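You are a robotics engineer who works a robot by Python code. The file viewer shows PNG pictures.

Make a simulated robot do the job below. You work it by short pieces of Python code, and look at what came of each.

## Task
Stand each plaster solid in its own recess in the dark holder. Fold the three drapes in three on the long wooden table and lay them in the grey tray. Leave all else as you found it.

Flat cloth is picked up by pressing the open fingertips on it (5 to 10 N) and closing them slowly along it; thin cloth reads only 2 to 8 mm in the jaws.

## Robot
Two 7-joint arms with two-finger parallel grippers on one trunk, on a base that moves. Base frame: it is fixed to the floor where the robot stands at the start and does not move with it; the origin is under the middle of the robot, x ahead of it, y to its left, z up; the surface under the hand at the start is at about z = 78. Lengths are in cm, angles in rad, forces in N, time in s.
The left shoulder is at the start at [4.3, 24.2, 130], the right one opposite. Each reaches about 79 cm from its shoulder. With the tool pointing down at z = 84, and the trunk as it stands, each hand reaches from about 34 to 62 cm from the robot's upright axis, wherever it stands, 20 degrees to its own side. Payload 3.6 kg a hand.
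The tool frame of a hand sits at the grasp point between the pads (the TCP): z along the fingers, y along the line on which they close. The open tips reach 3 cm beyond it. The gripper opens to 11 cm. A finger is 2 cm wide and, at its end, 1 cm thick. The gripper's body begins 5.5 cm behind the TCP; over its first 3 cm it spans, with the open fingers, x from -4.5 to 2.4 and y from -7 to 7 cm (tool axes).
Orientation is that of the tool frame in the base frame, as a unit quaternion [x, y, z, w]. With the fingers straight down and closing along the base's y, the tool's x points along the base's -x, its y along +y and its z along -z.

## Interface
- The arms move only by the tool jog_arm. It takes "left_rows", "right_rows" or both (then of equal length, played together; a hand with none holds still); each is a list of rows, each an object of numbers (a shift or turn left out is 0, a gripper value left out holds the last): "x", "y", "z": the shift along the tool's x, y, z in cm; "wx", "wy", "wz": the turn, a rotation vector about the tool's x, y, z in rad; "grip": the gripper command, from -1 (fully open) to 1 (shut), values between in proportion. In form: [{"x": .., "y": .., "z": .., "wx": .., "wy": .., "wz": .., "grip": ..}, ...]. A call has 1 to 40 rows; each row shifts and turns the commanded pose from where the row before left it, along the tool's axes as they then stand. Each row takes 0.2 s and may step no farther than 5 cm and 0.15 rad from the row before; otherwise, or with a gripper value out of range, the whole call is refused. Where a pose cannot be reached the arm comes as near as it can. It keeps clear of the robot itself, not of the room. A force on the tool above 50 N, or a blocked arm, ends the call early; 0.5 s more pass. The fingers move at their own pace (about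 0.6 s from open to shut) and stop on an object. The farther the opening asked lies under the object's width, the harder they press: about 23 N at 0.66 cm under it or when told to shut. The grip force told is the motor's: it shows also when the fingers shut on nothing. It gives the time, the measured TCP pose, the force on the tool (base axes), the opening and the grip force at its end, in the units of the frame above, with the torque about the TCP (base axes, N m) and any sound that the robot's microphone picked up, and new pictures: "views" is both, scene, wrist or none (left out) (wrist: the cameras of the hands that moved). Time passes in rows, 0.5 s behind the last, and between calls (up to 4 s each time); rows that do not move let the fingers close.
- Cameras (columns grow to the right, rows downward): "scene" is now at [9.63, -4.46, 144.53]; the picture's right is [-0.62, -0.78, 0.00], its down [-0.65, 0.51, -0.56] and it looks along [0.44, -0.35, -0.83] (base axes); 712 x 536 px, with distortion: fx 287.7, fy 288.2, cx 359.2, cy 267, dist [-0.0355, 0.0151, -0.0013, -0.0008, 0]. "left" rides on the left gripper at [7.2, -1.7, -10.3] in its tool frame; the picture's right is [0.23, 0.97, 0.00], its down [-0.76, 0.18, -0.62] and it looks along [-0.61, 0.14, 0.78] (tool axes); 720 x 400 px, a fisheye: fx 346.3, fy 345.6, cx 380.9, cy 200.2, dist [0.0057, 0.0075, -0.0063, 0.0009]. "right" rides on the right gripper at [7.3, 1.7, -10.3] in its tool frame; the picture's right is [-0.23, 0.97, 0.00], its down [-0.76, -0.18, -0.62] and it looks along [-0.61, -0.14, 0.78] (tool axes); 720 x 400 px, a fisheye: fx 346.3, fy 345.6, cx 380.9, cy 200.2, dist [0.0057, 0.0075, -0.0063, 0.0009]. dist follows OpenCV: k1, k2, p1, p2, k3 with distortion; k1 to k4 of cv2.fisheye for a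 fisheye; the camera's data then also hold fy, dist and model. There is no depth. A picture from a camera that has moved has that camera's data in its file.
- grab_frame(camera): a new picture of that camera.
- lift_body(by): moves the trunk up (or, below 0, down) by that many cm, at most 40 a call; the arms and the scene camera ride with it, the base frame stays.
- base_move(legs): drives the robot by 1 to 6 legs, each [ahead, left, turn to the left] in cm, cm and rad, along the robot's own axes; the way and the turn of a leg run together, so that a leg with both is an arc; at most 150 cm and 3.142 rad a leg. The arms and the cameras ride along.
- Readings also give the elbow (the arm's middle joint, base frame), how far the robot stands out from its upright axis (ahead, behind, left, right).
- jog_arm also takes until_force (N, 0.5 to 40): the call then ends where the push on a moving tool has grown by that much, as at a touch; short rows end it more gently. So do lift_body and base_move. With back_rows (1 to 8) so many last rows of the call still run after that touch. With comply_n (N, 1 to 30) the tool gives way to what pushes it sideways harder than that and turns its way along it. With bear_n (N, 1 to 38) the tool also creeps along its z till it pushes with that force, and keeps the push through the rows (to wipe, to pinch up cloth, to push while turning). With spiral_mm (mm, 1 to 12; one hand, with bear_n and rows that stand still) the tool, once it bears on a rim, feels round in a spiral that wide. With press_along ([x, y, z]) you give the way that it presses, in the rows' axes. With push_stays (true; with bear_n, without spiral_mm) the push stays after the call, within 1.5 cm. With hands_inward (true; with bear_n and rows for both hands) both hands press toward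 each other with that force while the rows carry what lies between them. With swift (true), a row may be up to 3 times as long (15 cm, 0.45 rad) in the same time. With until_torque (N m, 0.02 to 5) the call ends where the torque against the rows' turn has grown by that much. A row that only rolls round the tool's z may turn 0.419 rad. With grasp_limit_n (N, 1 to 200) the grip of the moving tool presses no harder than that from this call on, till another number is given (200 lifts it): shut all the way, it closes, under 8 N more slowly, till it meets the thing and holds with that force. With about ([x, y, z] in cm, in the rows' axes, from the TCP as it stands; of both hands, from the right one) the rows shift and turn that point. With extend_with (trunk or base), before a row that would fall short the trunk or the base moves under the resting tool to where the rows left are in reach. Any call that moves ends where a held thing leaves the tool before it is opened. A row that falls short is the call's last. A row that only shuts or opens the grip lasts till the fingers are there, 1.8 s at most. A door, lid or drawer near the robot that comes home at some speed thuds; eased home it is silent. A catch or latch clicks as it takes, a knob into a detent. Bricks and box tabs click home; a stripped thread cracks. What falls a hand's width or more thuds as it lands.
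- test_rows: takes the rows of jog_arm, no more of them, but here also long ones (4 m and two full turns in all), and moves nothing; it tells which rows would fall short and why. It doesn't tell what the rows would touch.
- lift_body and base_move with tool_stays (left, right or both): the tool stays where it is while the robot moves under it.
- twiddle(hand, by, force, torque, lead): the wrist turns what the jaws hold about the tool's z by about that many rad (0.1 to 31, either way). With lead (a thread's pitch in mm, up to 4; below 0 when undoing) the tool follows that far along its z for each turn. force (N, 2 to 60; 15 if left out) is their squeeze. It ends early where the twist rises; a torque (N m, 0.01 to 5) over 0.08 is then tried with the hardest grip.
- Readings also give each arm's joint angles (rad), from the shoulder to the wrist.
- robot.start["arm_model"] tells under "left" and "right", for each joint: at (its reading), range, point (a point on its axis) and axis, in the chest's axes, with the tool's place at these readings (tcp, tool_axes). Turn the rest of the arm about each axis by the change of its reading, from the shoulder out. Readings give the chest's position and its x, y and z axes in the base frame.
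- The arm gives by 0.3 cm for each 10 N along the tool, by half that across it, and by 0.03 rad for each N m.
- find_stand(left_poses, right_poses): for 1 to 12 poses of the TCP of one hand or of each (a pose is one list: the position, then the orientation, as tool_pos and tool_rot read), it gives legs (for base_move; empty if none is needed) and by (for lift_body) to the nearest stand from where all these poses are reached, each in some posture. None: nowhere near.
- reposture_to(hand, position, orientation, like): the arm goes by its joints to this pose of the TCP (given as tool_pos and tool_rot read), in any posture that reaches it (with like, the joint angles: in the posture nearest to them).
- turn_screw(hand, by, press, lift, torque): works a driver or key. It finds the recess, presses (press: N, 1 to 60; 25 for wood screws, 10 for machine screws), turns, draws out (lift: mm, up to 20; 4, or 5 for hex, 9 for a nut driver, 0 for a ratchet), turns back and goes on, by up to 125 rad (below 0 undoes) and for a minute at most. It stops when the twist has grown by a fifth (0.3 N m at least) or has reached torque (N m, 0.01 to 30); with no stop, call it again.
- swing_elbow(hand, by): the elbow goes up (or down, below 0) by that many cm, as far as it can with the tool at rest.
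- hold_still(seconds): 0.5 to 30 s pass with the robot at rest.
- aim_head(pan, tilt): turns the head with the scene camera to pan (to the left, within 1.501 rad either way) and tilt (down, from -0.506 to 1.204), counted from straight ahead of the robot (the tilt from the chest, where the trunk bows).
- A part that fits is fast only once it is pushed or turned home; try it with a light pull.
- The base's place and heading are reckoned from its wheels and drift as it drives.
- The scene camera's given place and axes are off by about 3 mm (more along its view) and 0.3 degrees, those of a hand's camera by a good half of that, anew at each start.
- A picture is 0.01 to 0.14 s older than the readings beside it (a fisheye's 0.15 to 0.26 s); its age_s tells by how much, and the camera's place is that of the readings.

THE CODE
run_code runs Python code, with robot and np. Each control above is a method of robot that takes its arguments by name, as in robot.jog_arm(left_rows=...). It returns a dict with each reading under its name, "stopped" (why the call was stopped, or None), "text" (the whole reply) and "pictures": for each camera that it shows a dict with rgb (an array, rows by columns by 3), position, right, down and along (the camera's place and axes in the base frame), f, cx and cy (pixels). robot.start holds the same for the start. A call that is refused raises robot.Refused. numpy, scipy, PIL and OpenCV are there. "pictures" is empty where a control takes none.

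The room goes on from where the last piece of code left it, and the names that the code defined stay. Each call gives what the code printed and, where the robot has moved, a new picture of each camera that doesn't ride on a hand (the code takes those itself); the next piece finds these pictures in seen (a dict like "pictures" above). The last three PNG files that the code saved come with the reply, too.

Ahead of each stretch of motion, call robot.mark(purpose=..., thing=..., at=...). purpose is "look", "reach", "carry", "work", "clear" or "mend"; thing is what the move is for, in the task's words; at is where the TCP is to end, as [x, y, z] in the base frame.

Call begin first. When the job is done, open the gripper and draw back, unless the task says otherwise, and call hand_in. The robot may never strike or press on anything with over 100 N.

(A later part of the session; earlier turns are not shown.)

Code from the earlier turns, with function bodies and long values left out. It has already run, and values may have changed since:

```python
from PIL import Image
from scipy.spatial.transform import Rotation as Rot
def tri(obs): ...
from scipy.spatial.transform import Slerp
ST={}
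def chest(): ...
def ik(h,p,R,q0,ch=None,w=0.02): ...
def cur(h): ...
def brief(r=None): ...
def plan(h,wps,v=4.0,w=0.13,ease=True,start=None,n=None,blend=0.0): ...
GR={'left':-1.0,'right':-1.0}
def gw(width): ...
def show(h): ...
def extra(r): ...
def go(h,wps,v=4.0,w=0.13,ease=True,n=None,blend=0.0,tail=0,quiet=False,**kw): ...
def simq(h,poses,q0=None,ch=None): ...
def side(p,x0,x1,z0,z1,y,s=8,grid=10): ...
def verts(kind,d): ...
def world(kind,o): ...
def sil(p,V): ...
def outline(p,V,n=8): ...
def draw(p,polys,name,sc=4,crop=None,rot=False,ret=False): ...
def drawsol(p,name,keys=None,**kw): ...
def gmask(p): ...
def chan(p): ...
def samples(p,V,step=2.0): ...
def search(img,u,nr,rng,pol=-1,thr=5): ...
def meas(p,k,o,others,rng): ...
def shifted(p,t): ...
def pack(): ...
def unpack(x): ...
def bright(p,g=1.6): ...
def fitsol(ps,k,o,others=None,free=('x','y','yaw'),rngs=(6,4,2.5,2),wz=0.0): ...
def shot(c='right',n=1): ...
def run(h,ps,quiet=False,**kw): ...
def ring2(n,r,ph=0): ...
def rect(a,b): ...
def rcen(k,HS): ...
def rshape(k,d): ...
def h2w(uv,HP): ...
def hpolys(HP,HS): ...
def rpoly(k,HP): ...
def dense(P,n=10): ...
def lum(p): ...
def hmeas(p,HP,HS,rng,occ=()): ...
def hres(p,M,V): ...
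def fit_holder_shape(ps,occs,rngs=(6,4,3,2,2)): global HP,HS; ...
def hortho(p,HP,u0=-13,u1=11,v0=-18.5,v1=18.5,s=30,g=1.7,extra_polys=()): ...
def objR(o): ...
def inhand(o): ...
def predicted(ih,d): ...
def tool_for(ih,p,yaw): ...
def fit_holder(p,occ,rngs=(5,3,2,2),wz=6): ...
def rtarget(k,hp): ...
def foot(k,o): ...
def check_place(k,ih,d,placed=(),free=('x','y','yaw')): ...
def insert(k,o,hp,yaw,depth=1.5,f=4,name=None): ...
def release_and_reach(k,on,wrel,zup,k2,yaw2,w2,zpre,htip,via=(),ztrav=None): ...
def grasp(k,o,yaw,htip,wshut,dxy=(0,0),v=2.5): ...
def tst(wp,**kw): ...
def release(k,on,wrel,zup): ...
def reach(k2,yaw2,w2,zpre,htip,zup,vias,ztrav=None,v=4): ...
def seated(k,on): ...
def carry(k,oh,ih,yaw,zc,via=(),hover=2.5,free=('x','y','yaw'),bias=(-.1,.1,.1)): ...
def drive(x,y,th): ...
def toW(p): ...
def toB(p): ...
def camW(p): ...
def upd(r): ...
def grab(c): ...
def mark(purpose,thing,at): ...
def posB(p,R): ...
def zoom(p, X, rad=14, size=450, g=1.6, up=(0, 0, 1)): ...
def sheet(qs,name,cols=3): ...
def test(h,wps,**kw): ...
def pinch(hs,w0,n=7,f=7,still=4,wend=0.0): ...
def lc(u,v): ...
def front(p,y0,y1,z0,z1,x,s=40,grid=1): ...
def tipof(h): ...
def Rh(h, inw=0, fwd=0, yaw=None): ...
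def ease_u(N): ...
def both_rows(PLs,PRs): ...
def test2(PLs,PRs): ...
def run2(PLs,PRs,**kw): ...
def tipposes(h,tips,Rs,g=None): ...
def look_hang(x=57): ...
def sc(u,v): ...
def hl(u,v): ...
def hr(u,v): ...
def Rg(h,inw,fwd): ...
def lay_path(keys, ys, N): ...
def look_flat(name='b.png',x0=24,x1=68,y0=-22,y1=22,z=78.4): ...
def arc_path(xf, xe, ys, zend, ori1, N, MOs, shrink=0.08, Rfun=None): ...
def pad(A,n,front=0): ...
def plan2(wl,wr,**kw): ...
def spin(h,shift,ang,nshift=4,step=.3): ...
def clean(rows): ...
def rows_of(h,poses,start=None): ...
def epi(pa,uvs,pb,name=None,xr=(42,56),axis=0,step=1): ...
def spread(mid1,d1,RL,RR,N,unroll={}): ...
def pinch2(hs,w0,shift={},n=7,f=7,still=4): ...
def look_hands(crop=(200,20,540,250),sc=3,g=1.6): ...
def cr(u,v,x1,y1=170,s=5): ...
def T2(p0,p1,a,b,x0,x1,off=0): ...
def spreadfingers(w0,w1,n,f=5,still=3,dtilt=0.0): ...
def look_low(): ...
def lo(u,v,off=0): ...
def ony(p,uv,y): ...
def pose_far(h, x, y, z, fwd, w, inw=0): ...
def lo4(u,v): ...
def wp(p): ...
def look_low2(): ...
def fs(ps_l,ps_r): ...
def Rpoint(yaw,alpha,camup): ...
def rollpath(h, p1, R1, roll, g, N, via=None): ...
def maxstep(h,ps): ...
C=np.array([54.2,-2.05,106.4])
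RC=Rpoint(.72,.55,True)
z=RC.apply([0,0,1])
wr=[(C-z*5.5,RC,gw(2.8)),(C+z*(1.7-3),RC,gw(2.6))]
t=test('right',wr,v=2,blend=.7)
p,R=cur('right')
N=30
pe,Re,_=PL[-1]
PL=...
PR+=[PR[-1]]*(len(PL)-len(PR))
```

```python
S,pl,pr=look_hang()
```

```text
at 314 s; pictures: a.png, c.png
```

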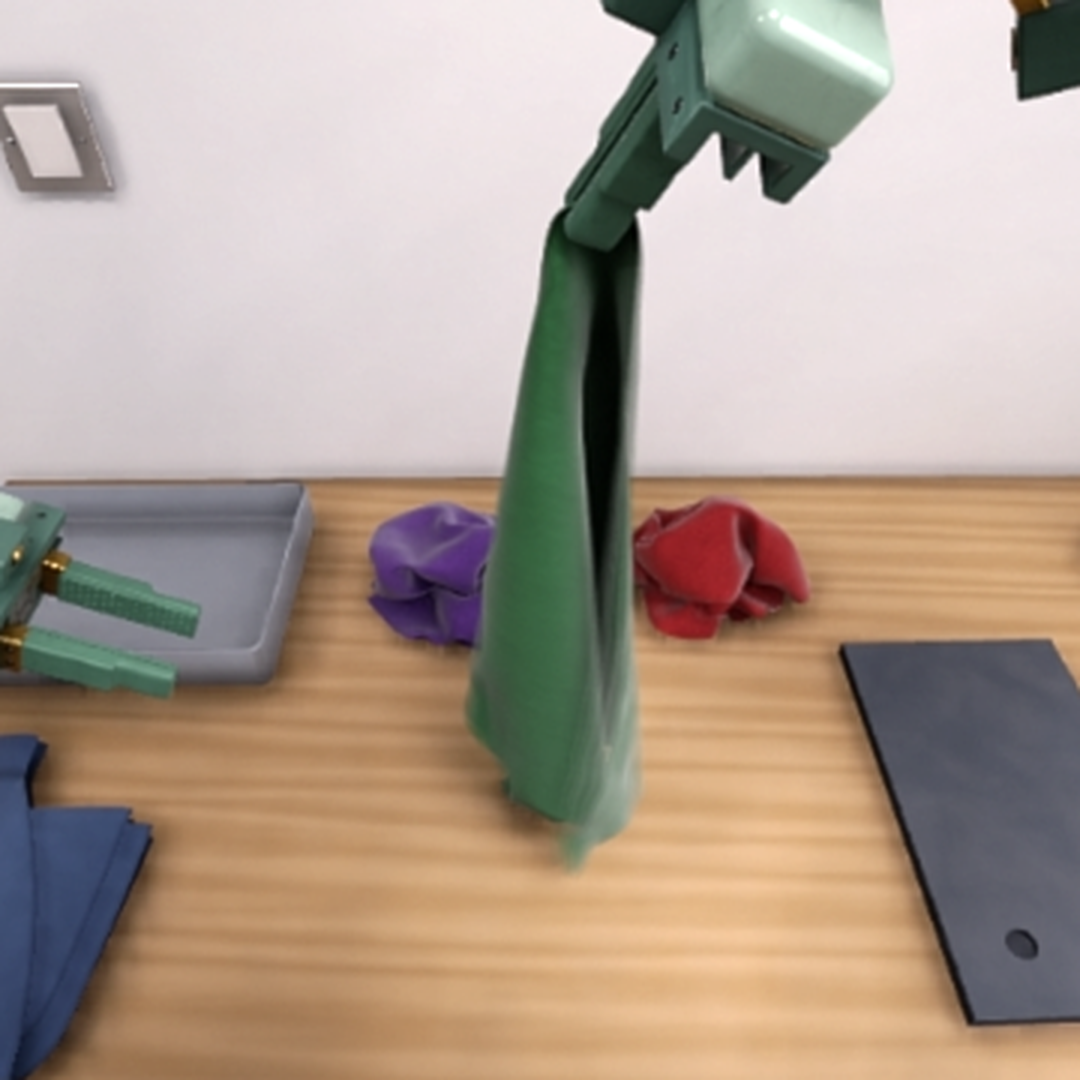

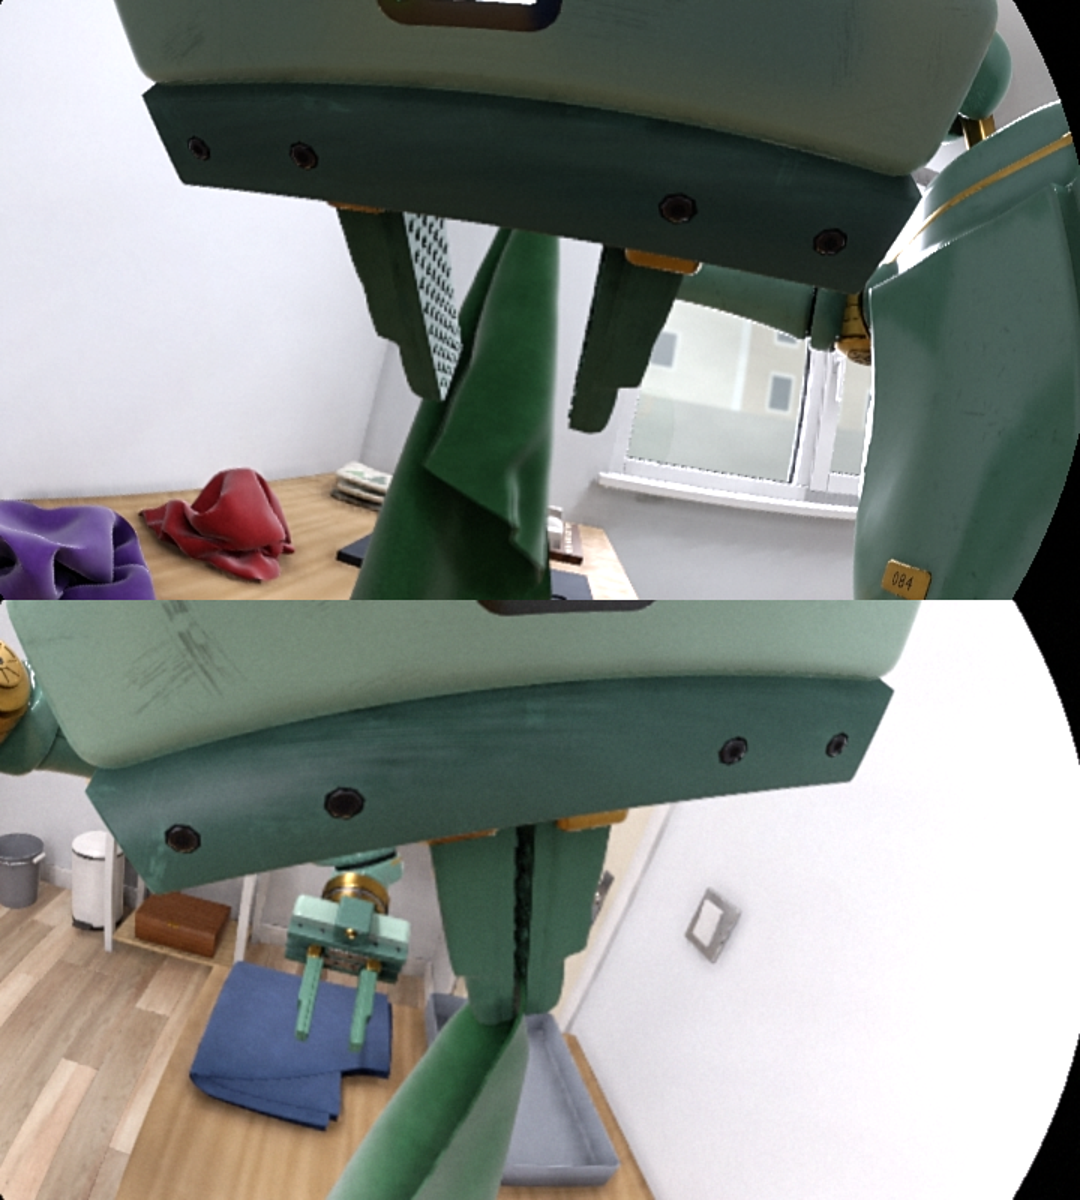

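```python
S,pl,pr=look_hang()
```

```text
at 318 s; pictures: a.png, c.png
```

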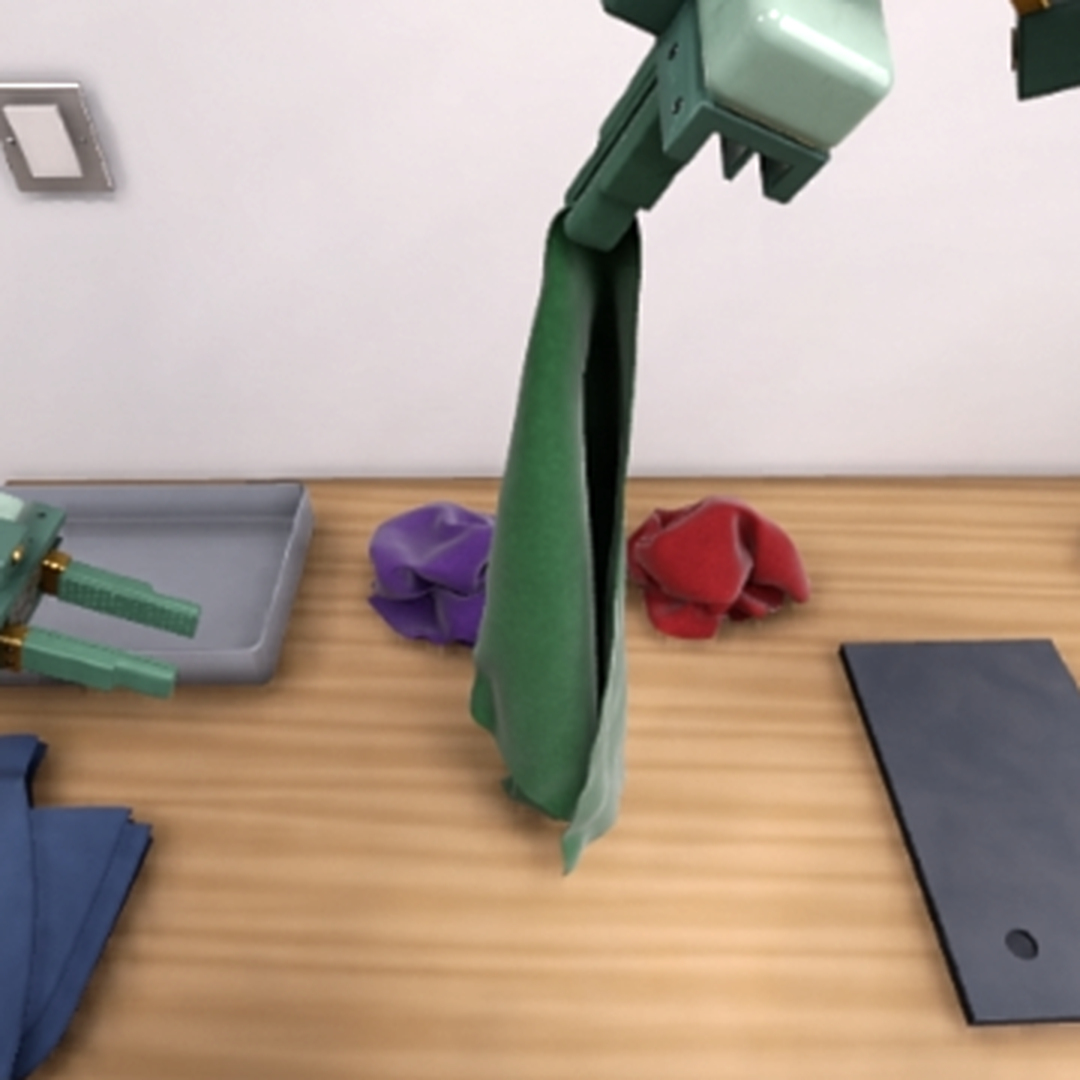

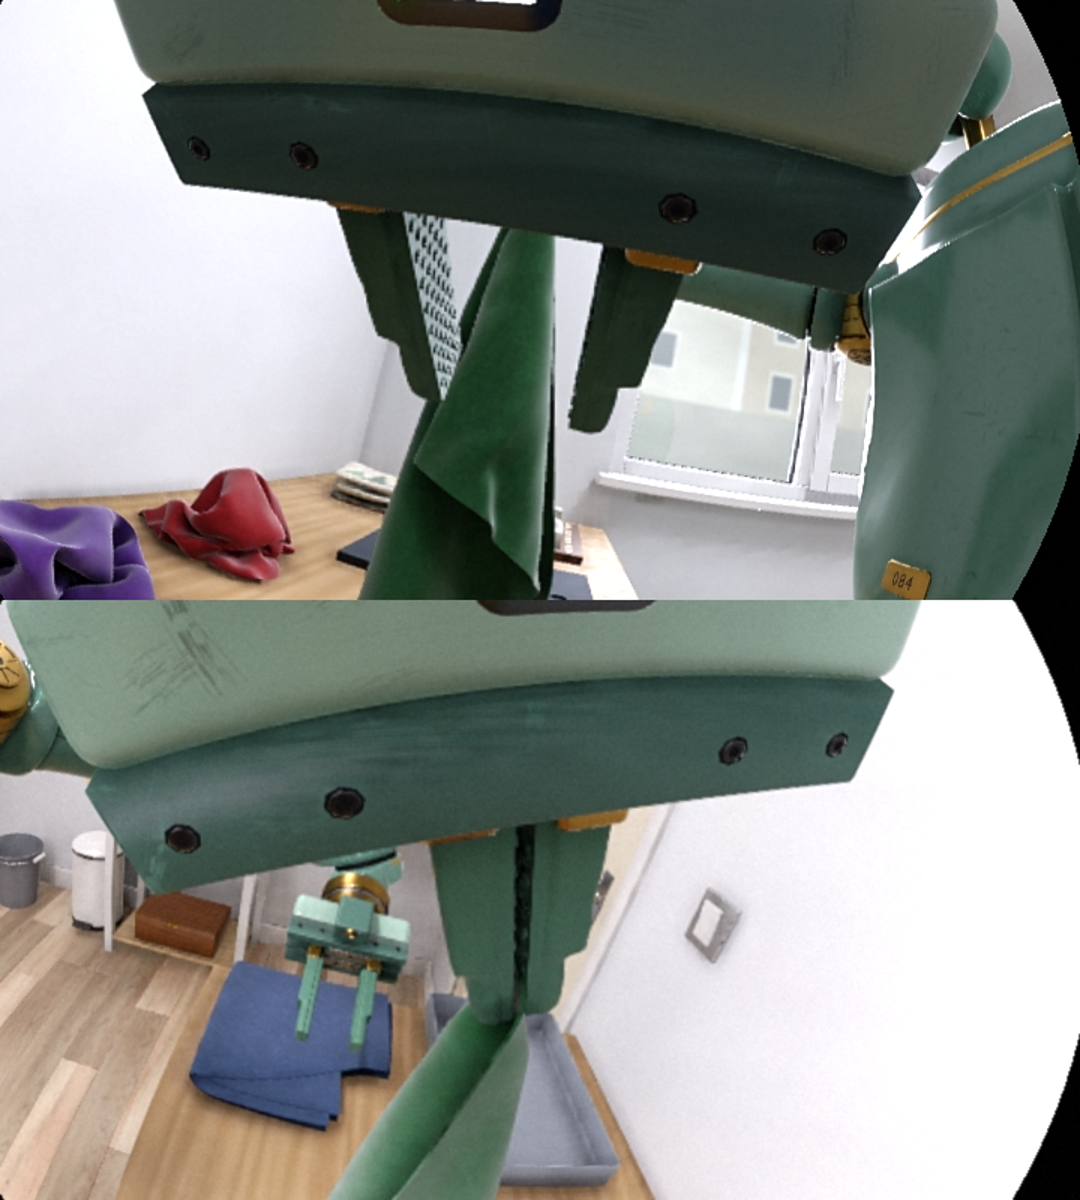

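```python
p0,R0_=cur('right');N=13;u=np.arange(1,N+1)/N;u=np.cumsum(np.minimum(1,np.minimum(np.arange(1,N+1),np.arange(N,0,-1))/2.6));u/=u[-1]
ps=[(p0+np.array([1,0,3.])*k,R0_*Rot.from_rotvec([0,0,-1.5*k]),1.0) for k in u];print(maxstep('right',ps))
t=robot.test_rows(right_rows=rows_of('right',ps))['text'];print(len(ps),t)
if 'every row' in t and maxstep('right',ps)[0]<.15:
    mark('mend','green drape',ps[-1][0]);run('right',ps)
```

```text
(np.float64(0.13265306122449008), np.float64(0.2796572080421257))
13 every row is in reach
t 320.6 stop None right pos [49.91, -3.93, 129.97] rot [0.9509, 0.0168, 0.2118, -0.2252] F [-1.32, -0.68, -1.2] T [0.12, -0.17, -0.07] w 0.18 gf 22.9 q [1.717, 0.311, -0.794, 1.672, 2.169, -2.244, -1.117] elb [36.64, -31.96, 125.01] chest [4.39, -0.2, 122.25]
  >> right joints allow a turn about the tool's z of: [5.061, -2.269]
at 321 s; pictures: scene
```

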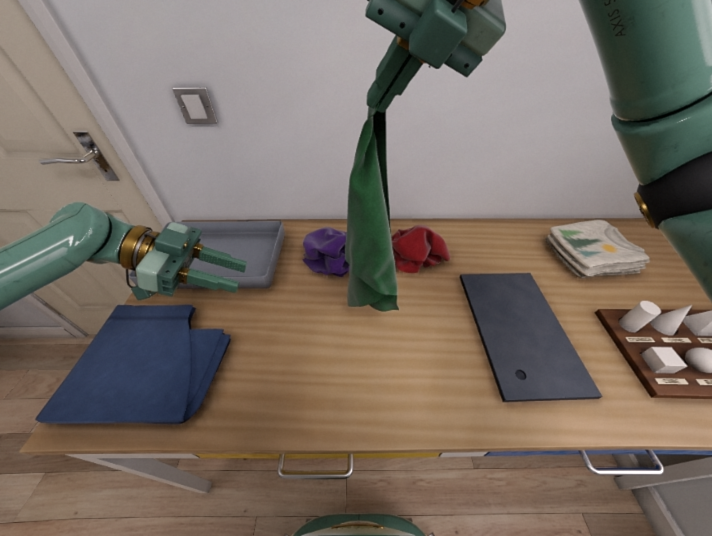

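```python
S,pl,pr=look_hang()
```

```text
at 322 s; pictures: a.png, c.png
```

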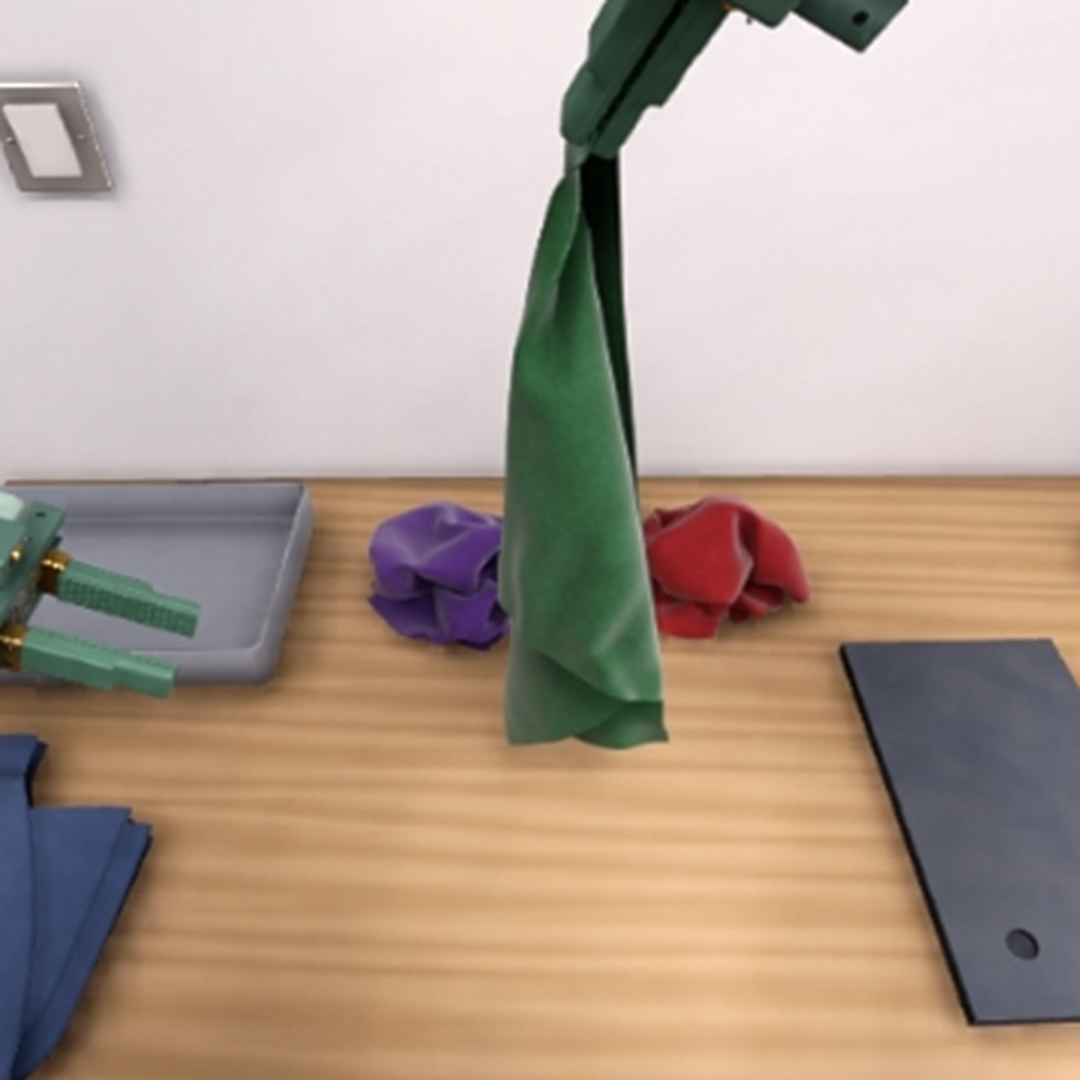

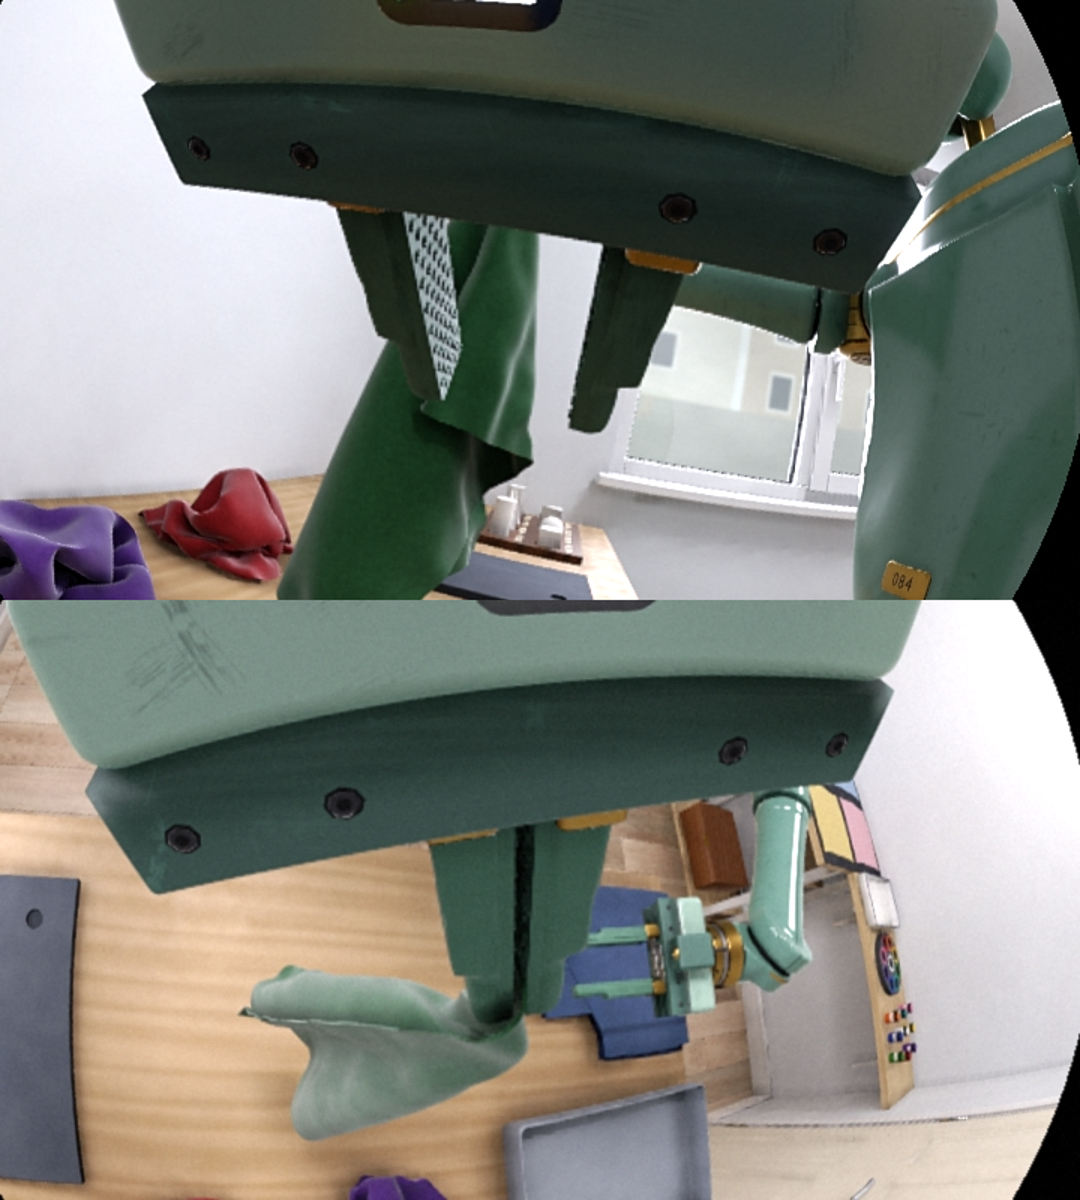

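```python
S=shot('scene',6);pl=shot('left',4)
Image.fromarray(bright(S,1.9)['rgb'][200:320,320:420]).resize((900,1080),Image.LANCZOS).save('a.png')
Image.fromarray(bright(pl,3)['rgb'][0:240,340:560][::-1,::-1]).resize((990,1080),Image.LANCZOS).save('c.png')
print(tri([(S,sc(502,607)),(pl,hl(421,411))]))
print(tri([(S,sc(605,690)),(pl,hl(531,461))]))
```

```text
(array([ 53.268,   2.189, 100.579]), [array([-0.8, -4.3]), array([-4.5, -7.2])])
(array([46.668, -4.072, 99.207]), [array([-0. ,  0.2]), array([0.2, 0.2])])
at 322 s; pictures: a.png, c.png
```

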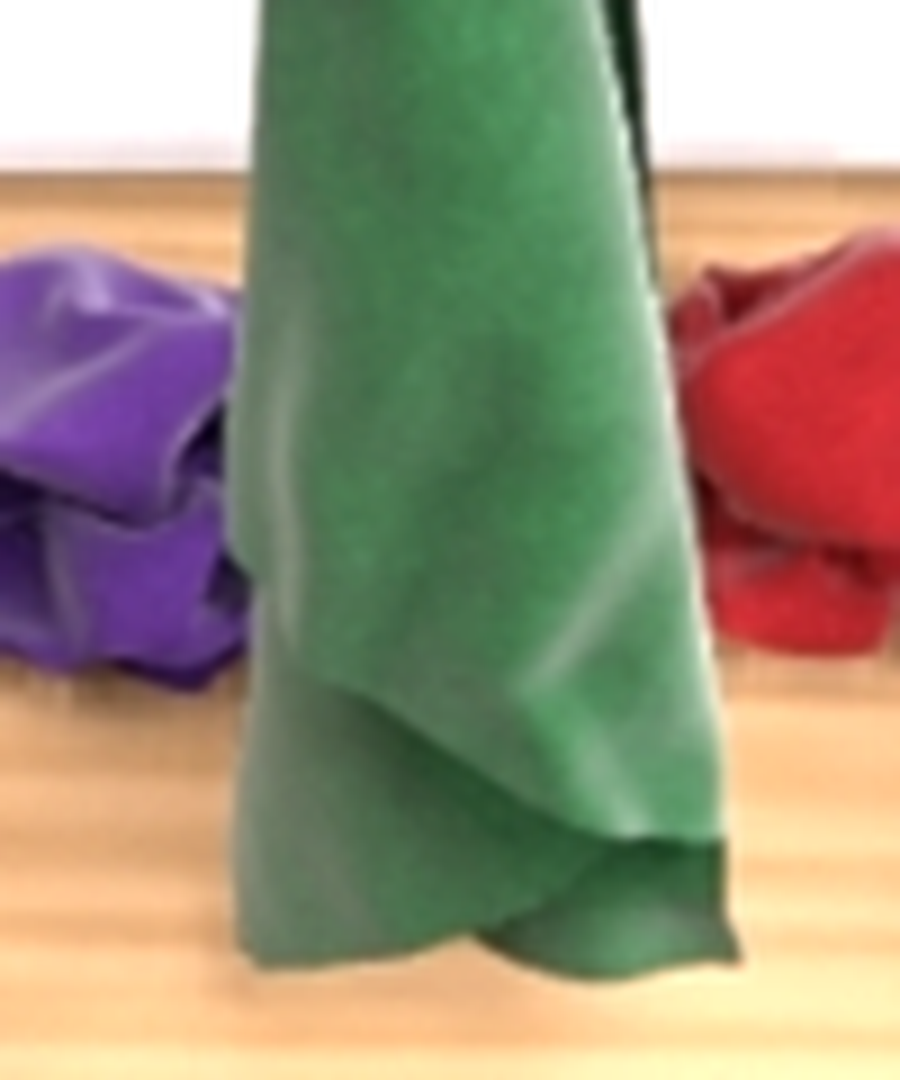

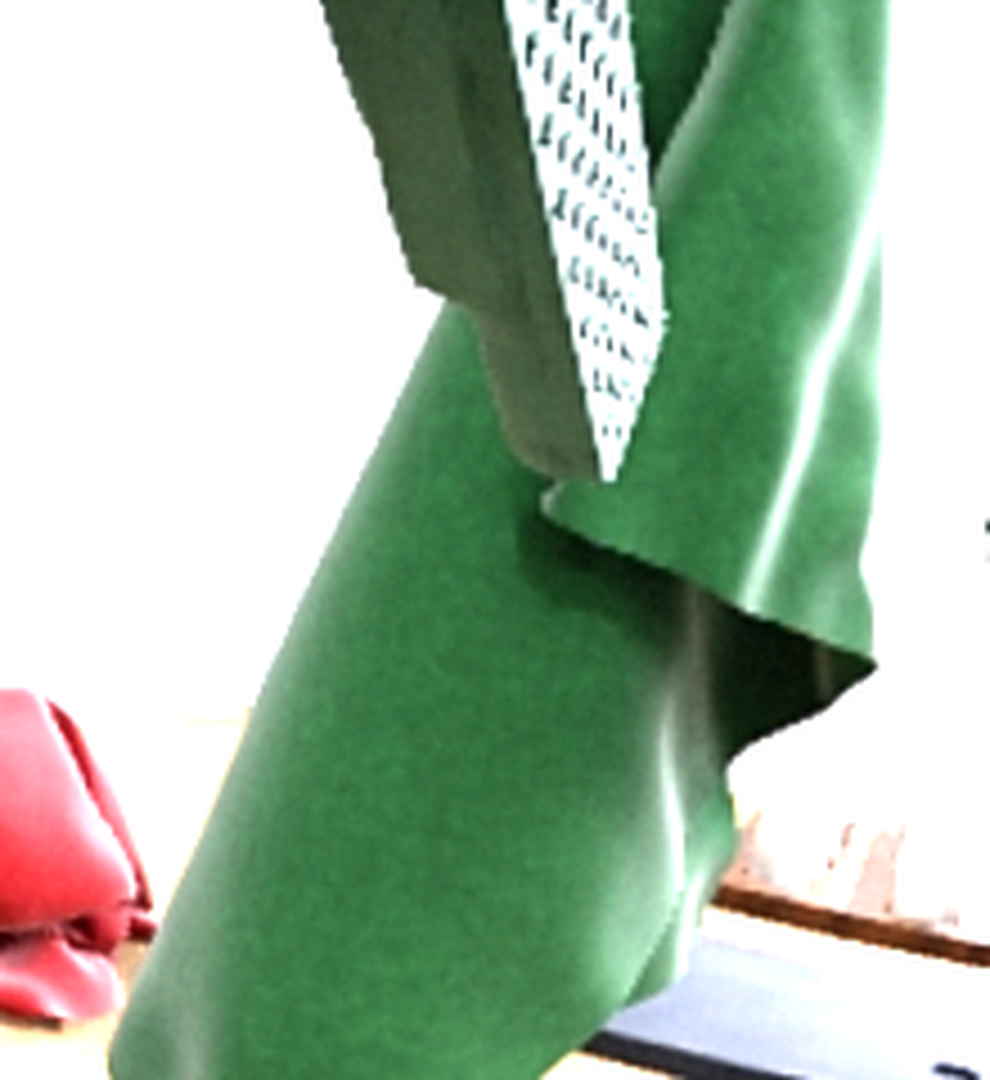

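```python
def smooth_u(N,k=2.6):
    u=np.cumsum(np.minimum(1,np.minimum(np.arange(1,N+1),np.arange(N,0,-1))/k));return np.minimum(u/u[-1],1)
def tippath(h,tip1,R1,N,g=None,k=2.6):
    t0=tipof(h);sl=Slerp([0,1],Rot.concatenate([cur(h)[1],R1]));U=smooth_u(N,k)
    return tipposes(h,[t0+(np.array(tip1)-t0)*u for u in U],sl(U),None if g is None else [GR[h]+(g-GR[h])*u for u in U])
R1=Rot.from_euler('z',1.8)*Rh('right',.45,.4);print((cur('right')[1].inv()*R1).magnitude())
ps=tippath('right',[46.5,-3,127],R1,12);print(maxstep('right',ps))
t=robot.test_rows(right_rows=rows_of('right',ps))['text'];print(len(ps),t)
if 'every row' in t and maxstep('right',ps)[0]<.15:
    mark('mend','green drape',ps[-1][0]);run('right',ps)
```

```text
0.9590321121709853
(np.float64(0.09304042879270762), np.float64(0.2398831669824934))
12 right hand would fall short: row 8, 9, 10, 11 (row 8: joint 5 at its end (1 is at the shoulder); short by 0.2 cm and 0.087 rad; another posture of the arm reaches the last pose; with extend_with the robot looks for a place from which the rows are in reach)
at 322 s; pictures: scene
```

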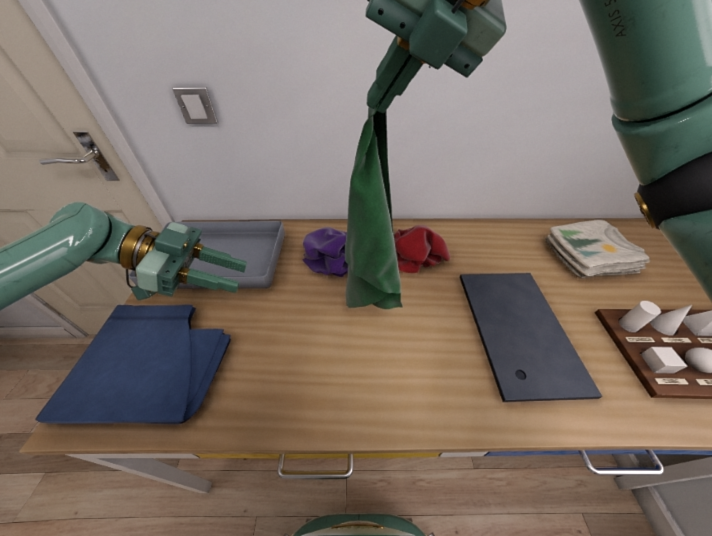

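```python
S,pl,pr=look_hang()
```

```text
at 322 s; pictures: a.png, c.png
```

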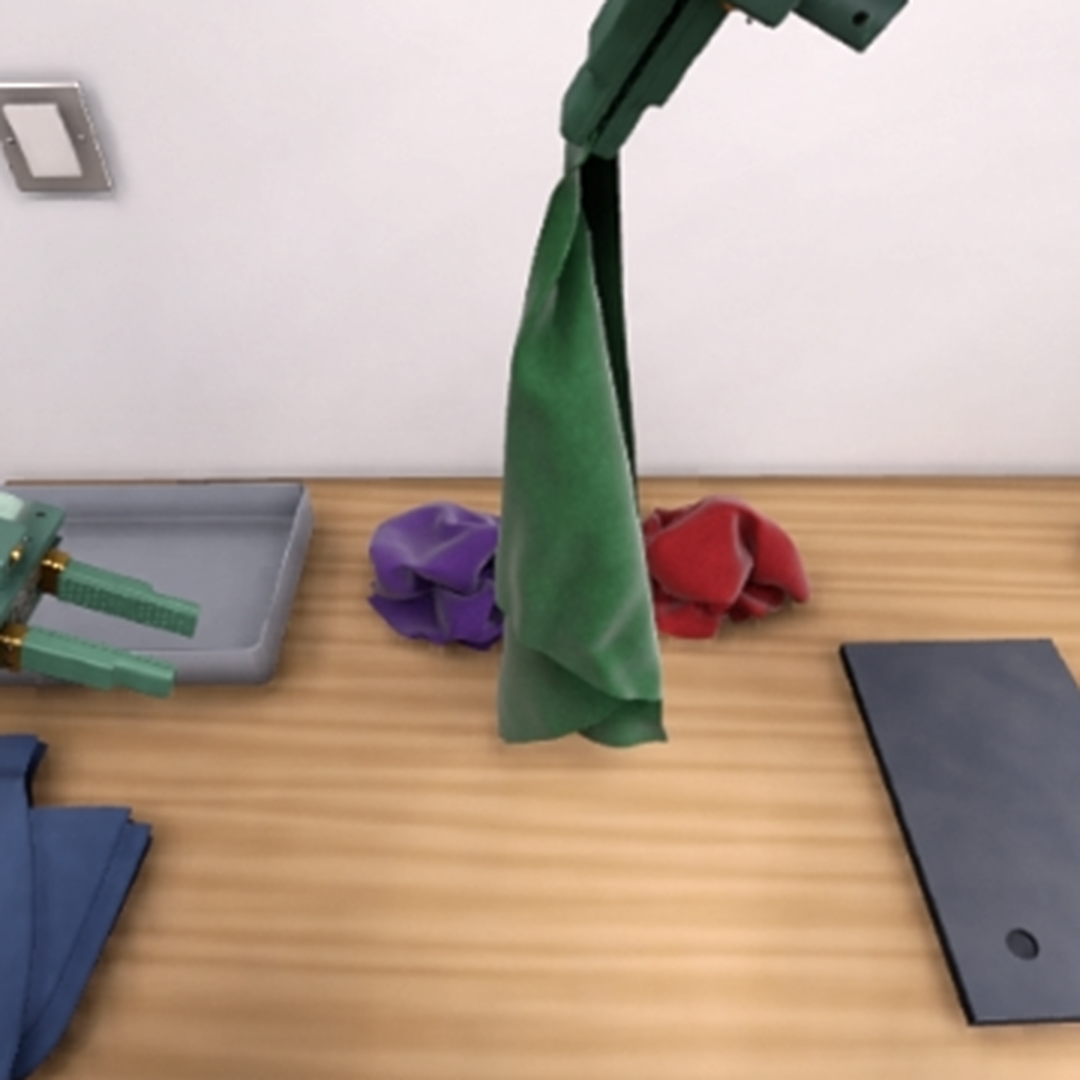

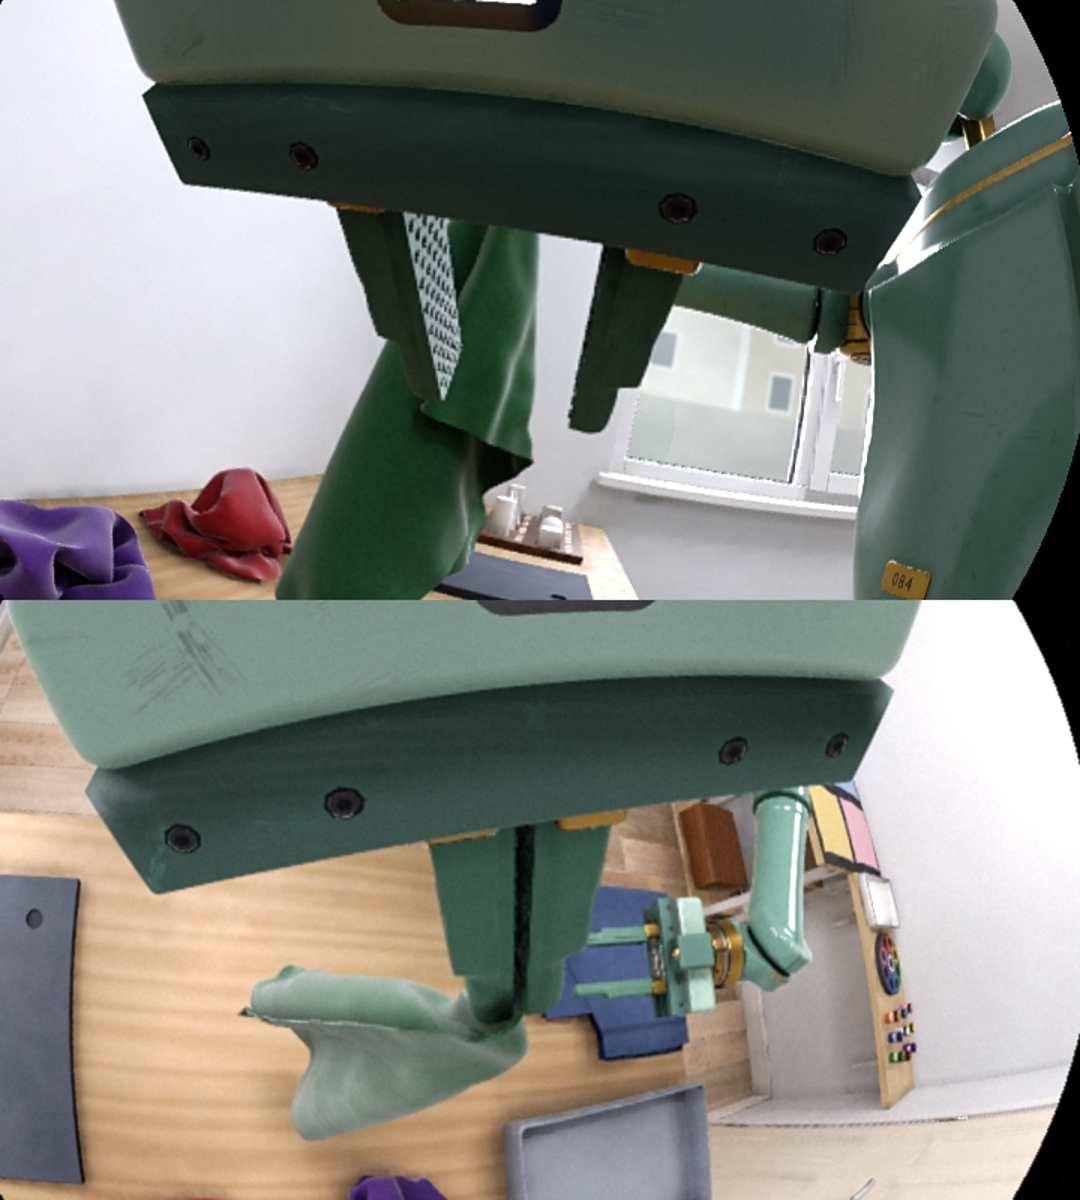

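```python
for psi,a,b,tip in[(2.0,.3,.4,[46.5,-3,124]),(2.0,.15,.4,[46.5,-3,125]),(2.0,.3,0,[46.5,-3,125]),(2.0,.15,.2,[46.5,-3,126]),(2.2,.0,.4,[48,-3,126]),(2.0,.45,0,[45,-3,124]),(2.0,.3,.2,[45,-6,124])]:
    R1=Rot.from_euler('z',psi)*Rh('right',a,b);ps=tippath('right',tip,R1,12)
    print(psi,a,b,tip,robot.test_rows(right_rows=rows_of('right',ps))['text'][:150])
```

```text
2.0 0.3 0.4 [46.5, -3, 124] right hand would fall short: row 9, 10, 11 (row 9: joint 5 at its end (1 is at the shoulder); short by 0.4 cm and 0.087 rad; another posture of the ar
2.0 0.15 0.4 [46.5, -3, 125] right hand would fall short: row 10, 11 (row 10: joint 5 at its end (1 is at the shoulder); short by 0.4 cm and 0.07 rad; another posture of the arm r
2.0 0.3 0 [46.5, -3, 125] right hand would fall short: row 8, 9, 10, 11 (row 8: joint 5 at its end (1 is at the shoulder); short by 0.5 cm and 0.087 rad; another posture of the
2.0 0.15 0.2 [46.5, -3, 126] right hand would fall short: row 9, 10, 11 (row 9: joint 5 at its end (1 is at the shoulder); short by 0.3 cm and 0.052 rad; another posture of the ar
2.2 0.0 0.4 [48, -3, 126] right hand would fall short: row 11 (row 11: joint 5 at its end (1 is at the shoulder); short by 0.2 cm and 0.052 rad; another posture of the arm reac
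2.0 0.45 0 [45, -3, 124] right hand would fall short: row 7, 8, 9, 10, 11 (row 7: joint 5 at its end (1 is at the shoulder); short by 0.4 cm and 0.087 rad; another posture of 
2.0 0.3 0.2 [45, -6, 124] right hand would fall short: row 8, 9, 10, 11 (row 8: joint 5 at its end (1 is at the shoulder); short by 0.5 cm and 0.087 rad; another posture of the
at 322 s; pictures: scene
```

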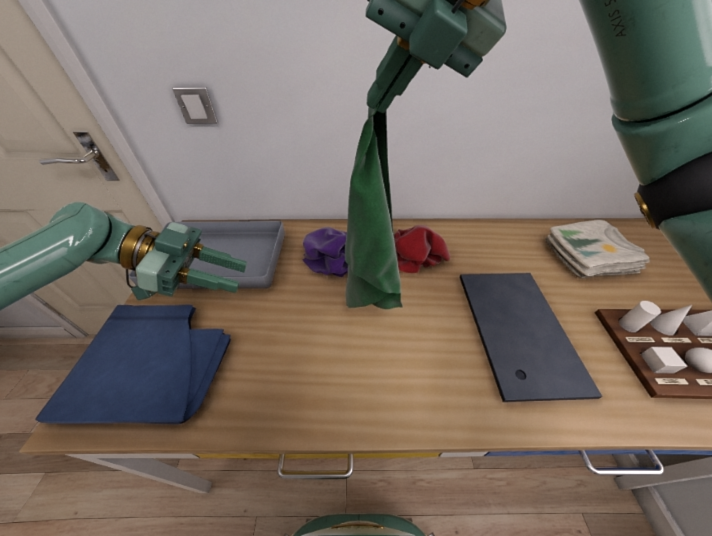

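```python
mark('mend','green drape',cur('right')[0])
r=upd(robot.swing_elbow(hand='right',by=14));show('right')
for psi,a,b,tip in[(1.9,.4,.4,[46.5,-3,125]),(2.0,.3,.4,[46.5,-3,124]),(2.0,.15,.4,[46.5,-3,125])]:
    R1=Rot.from_euler('z',psi)*Rh('right',a,b);ps=tippath('right',tip,R1,12)
    t=robot.test_rows(right_rows=rows_of('right',ps))['text'];print(psi,a,b,tip,t[:150])
    if 'every row' in t: run('right',ps);break
```

```text
t 323.5 stop None right pos [49.89, -3.94, 129.93] rot [0.9508, 0.0188, 0.2108, -0.2262] F [-0.99, -0.94, -1.3] T [0.16, -0.13, -0.01] w 0.18 gf 23.5 q [2.339, 0.517, -1.67, 1.669, 2.323, -1.353, -1.595] elb [29.28, -37.26, 139.0] chest [4.38, -0.2, 122.16]
1.9 0.4 0.4 [46.5, -3, 125] right hand would fall short: row 8, 9, 10, 11 (row 8: joint 5 at its end (1 is at the shoulder); short by 0.4 cm and 0.105 rad; another posture of the
2.0 0.3 0.4 [46.5, -3, 124] right hand would fall short: row 9, 10, 11 (row 9: joint 5 at its end (1 is at the shoulder); short by 0.5 cm and 0.087 rad; another posture of the ar
2.0 0.15 0.4 [46.5, -3, 125] right hand would fall short: row 10, 11 (row 10: joint 5 at its end (1 is at the shoulder); short by 0.3 cm and 0.07 rad; another posture of the arm r
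at 324 s; pictures: scene
```

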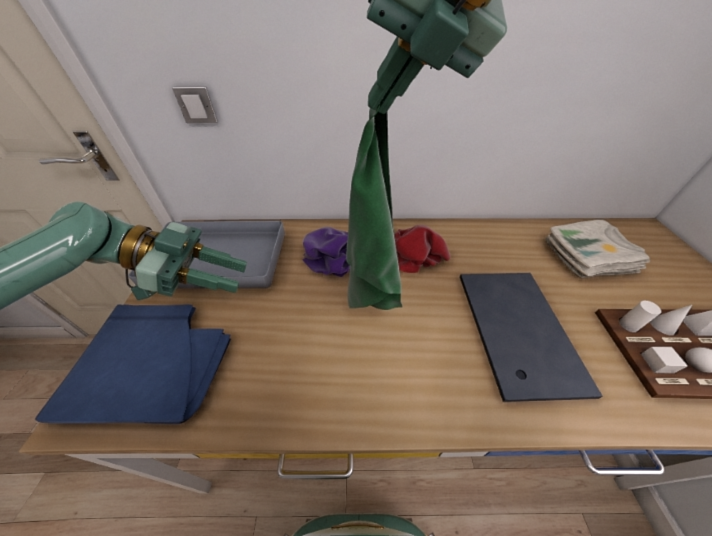

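```python
S,pl,pr=look_hang()
```

```text
at 324 s; pictures: a.png, c.png
```

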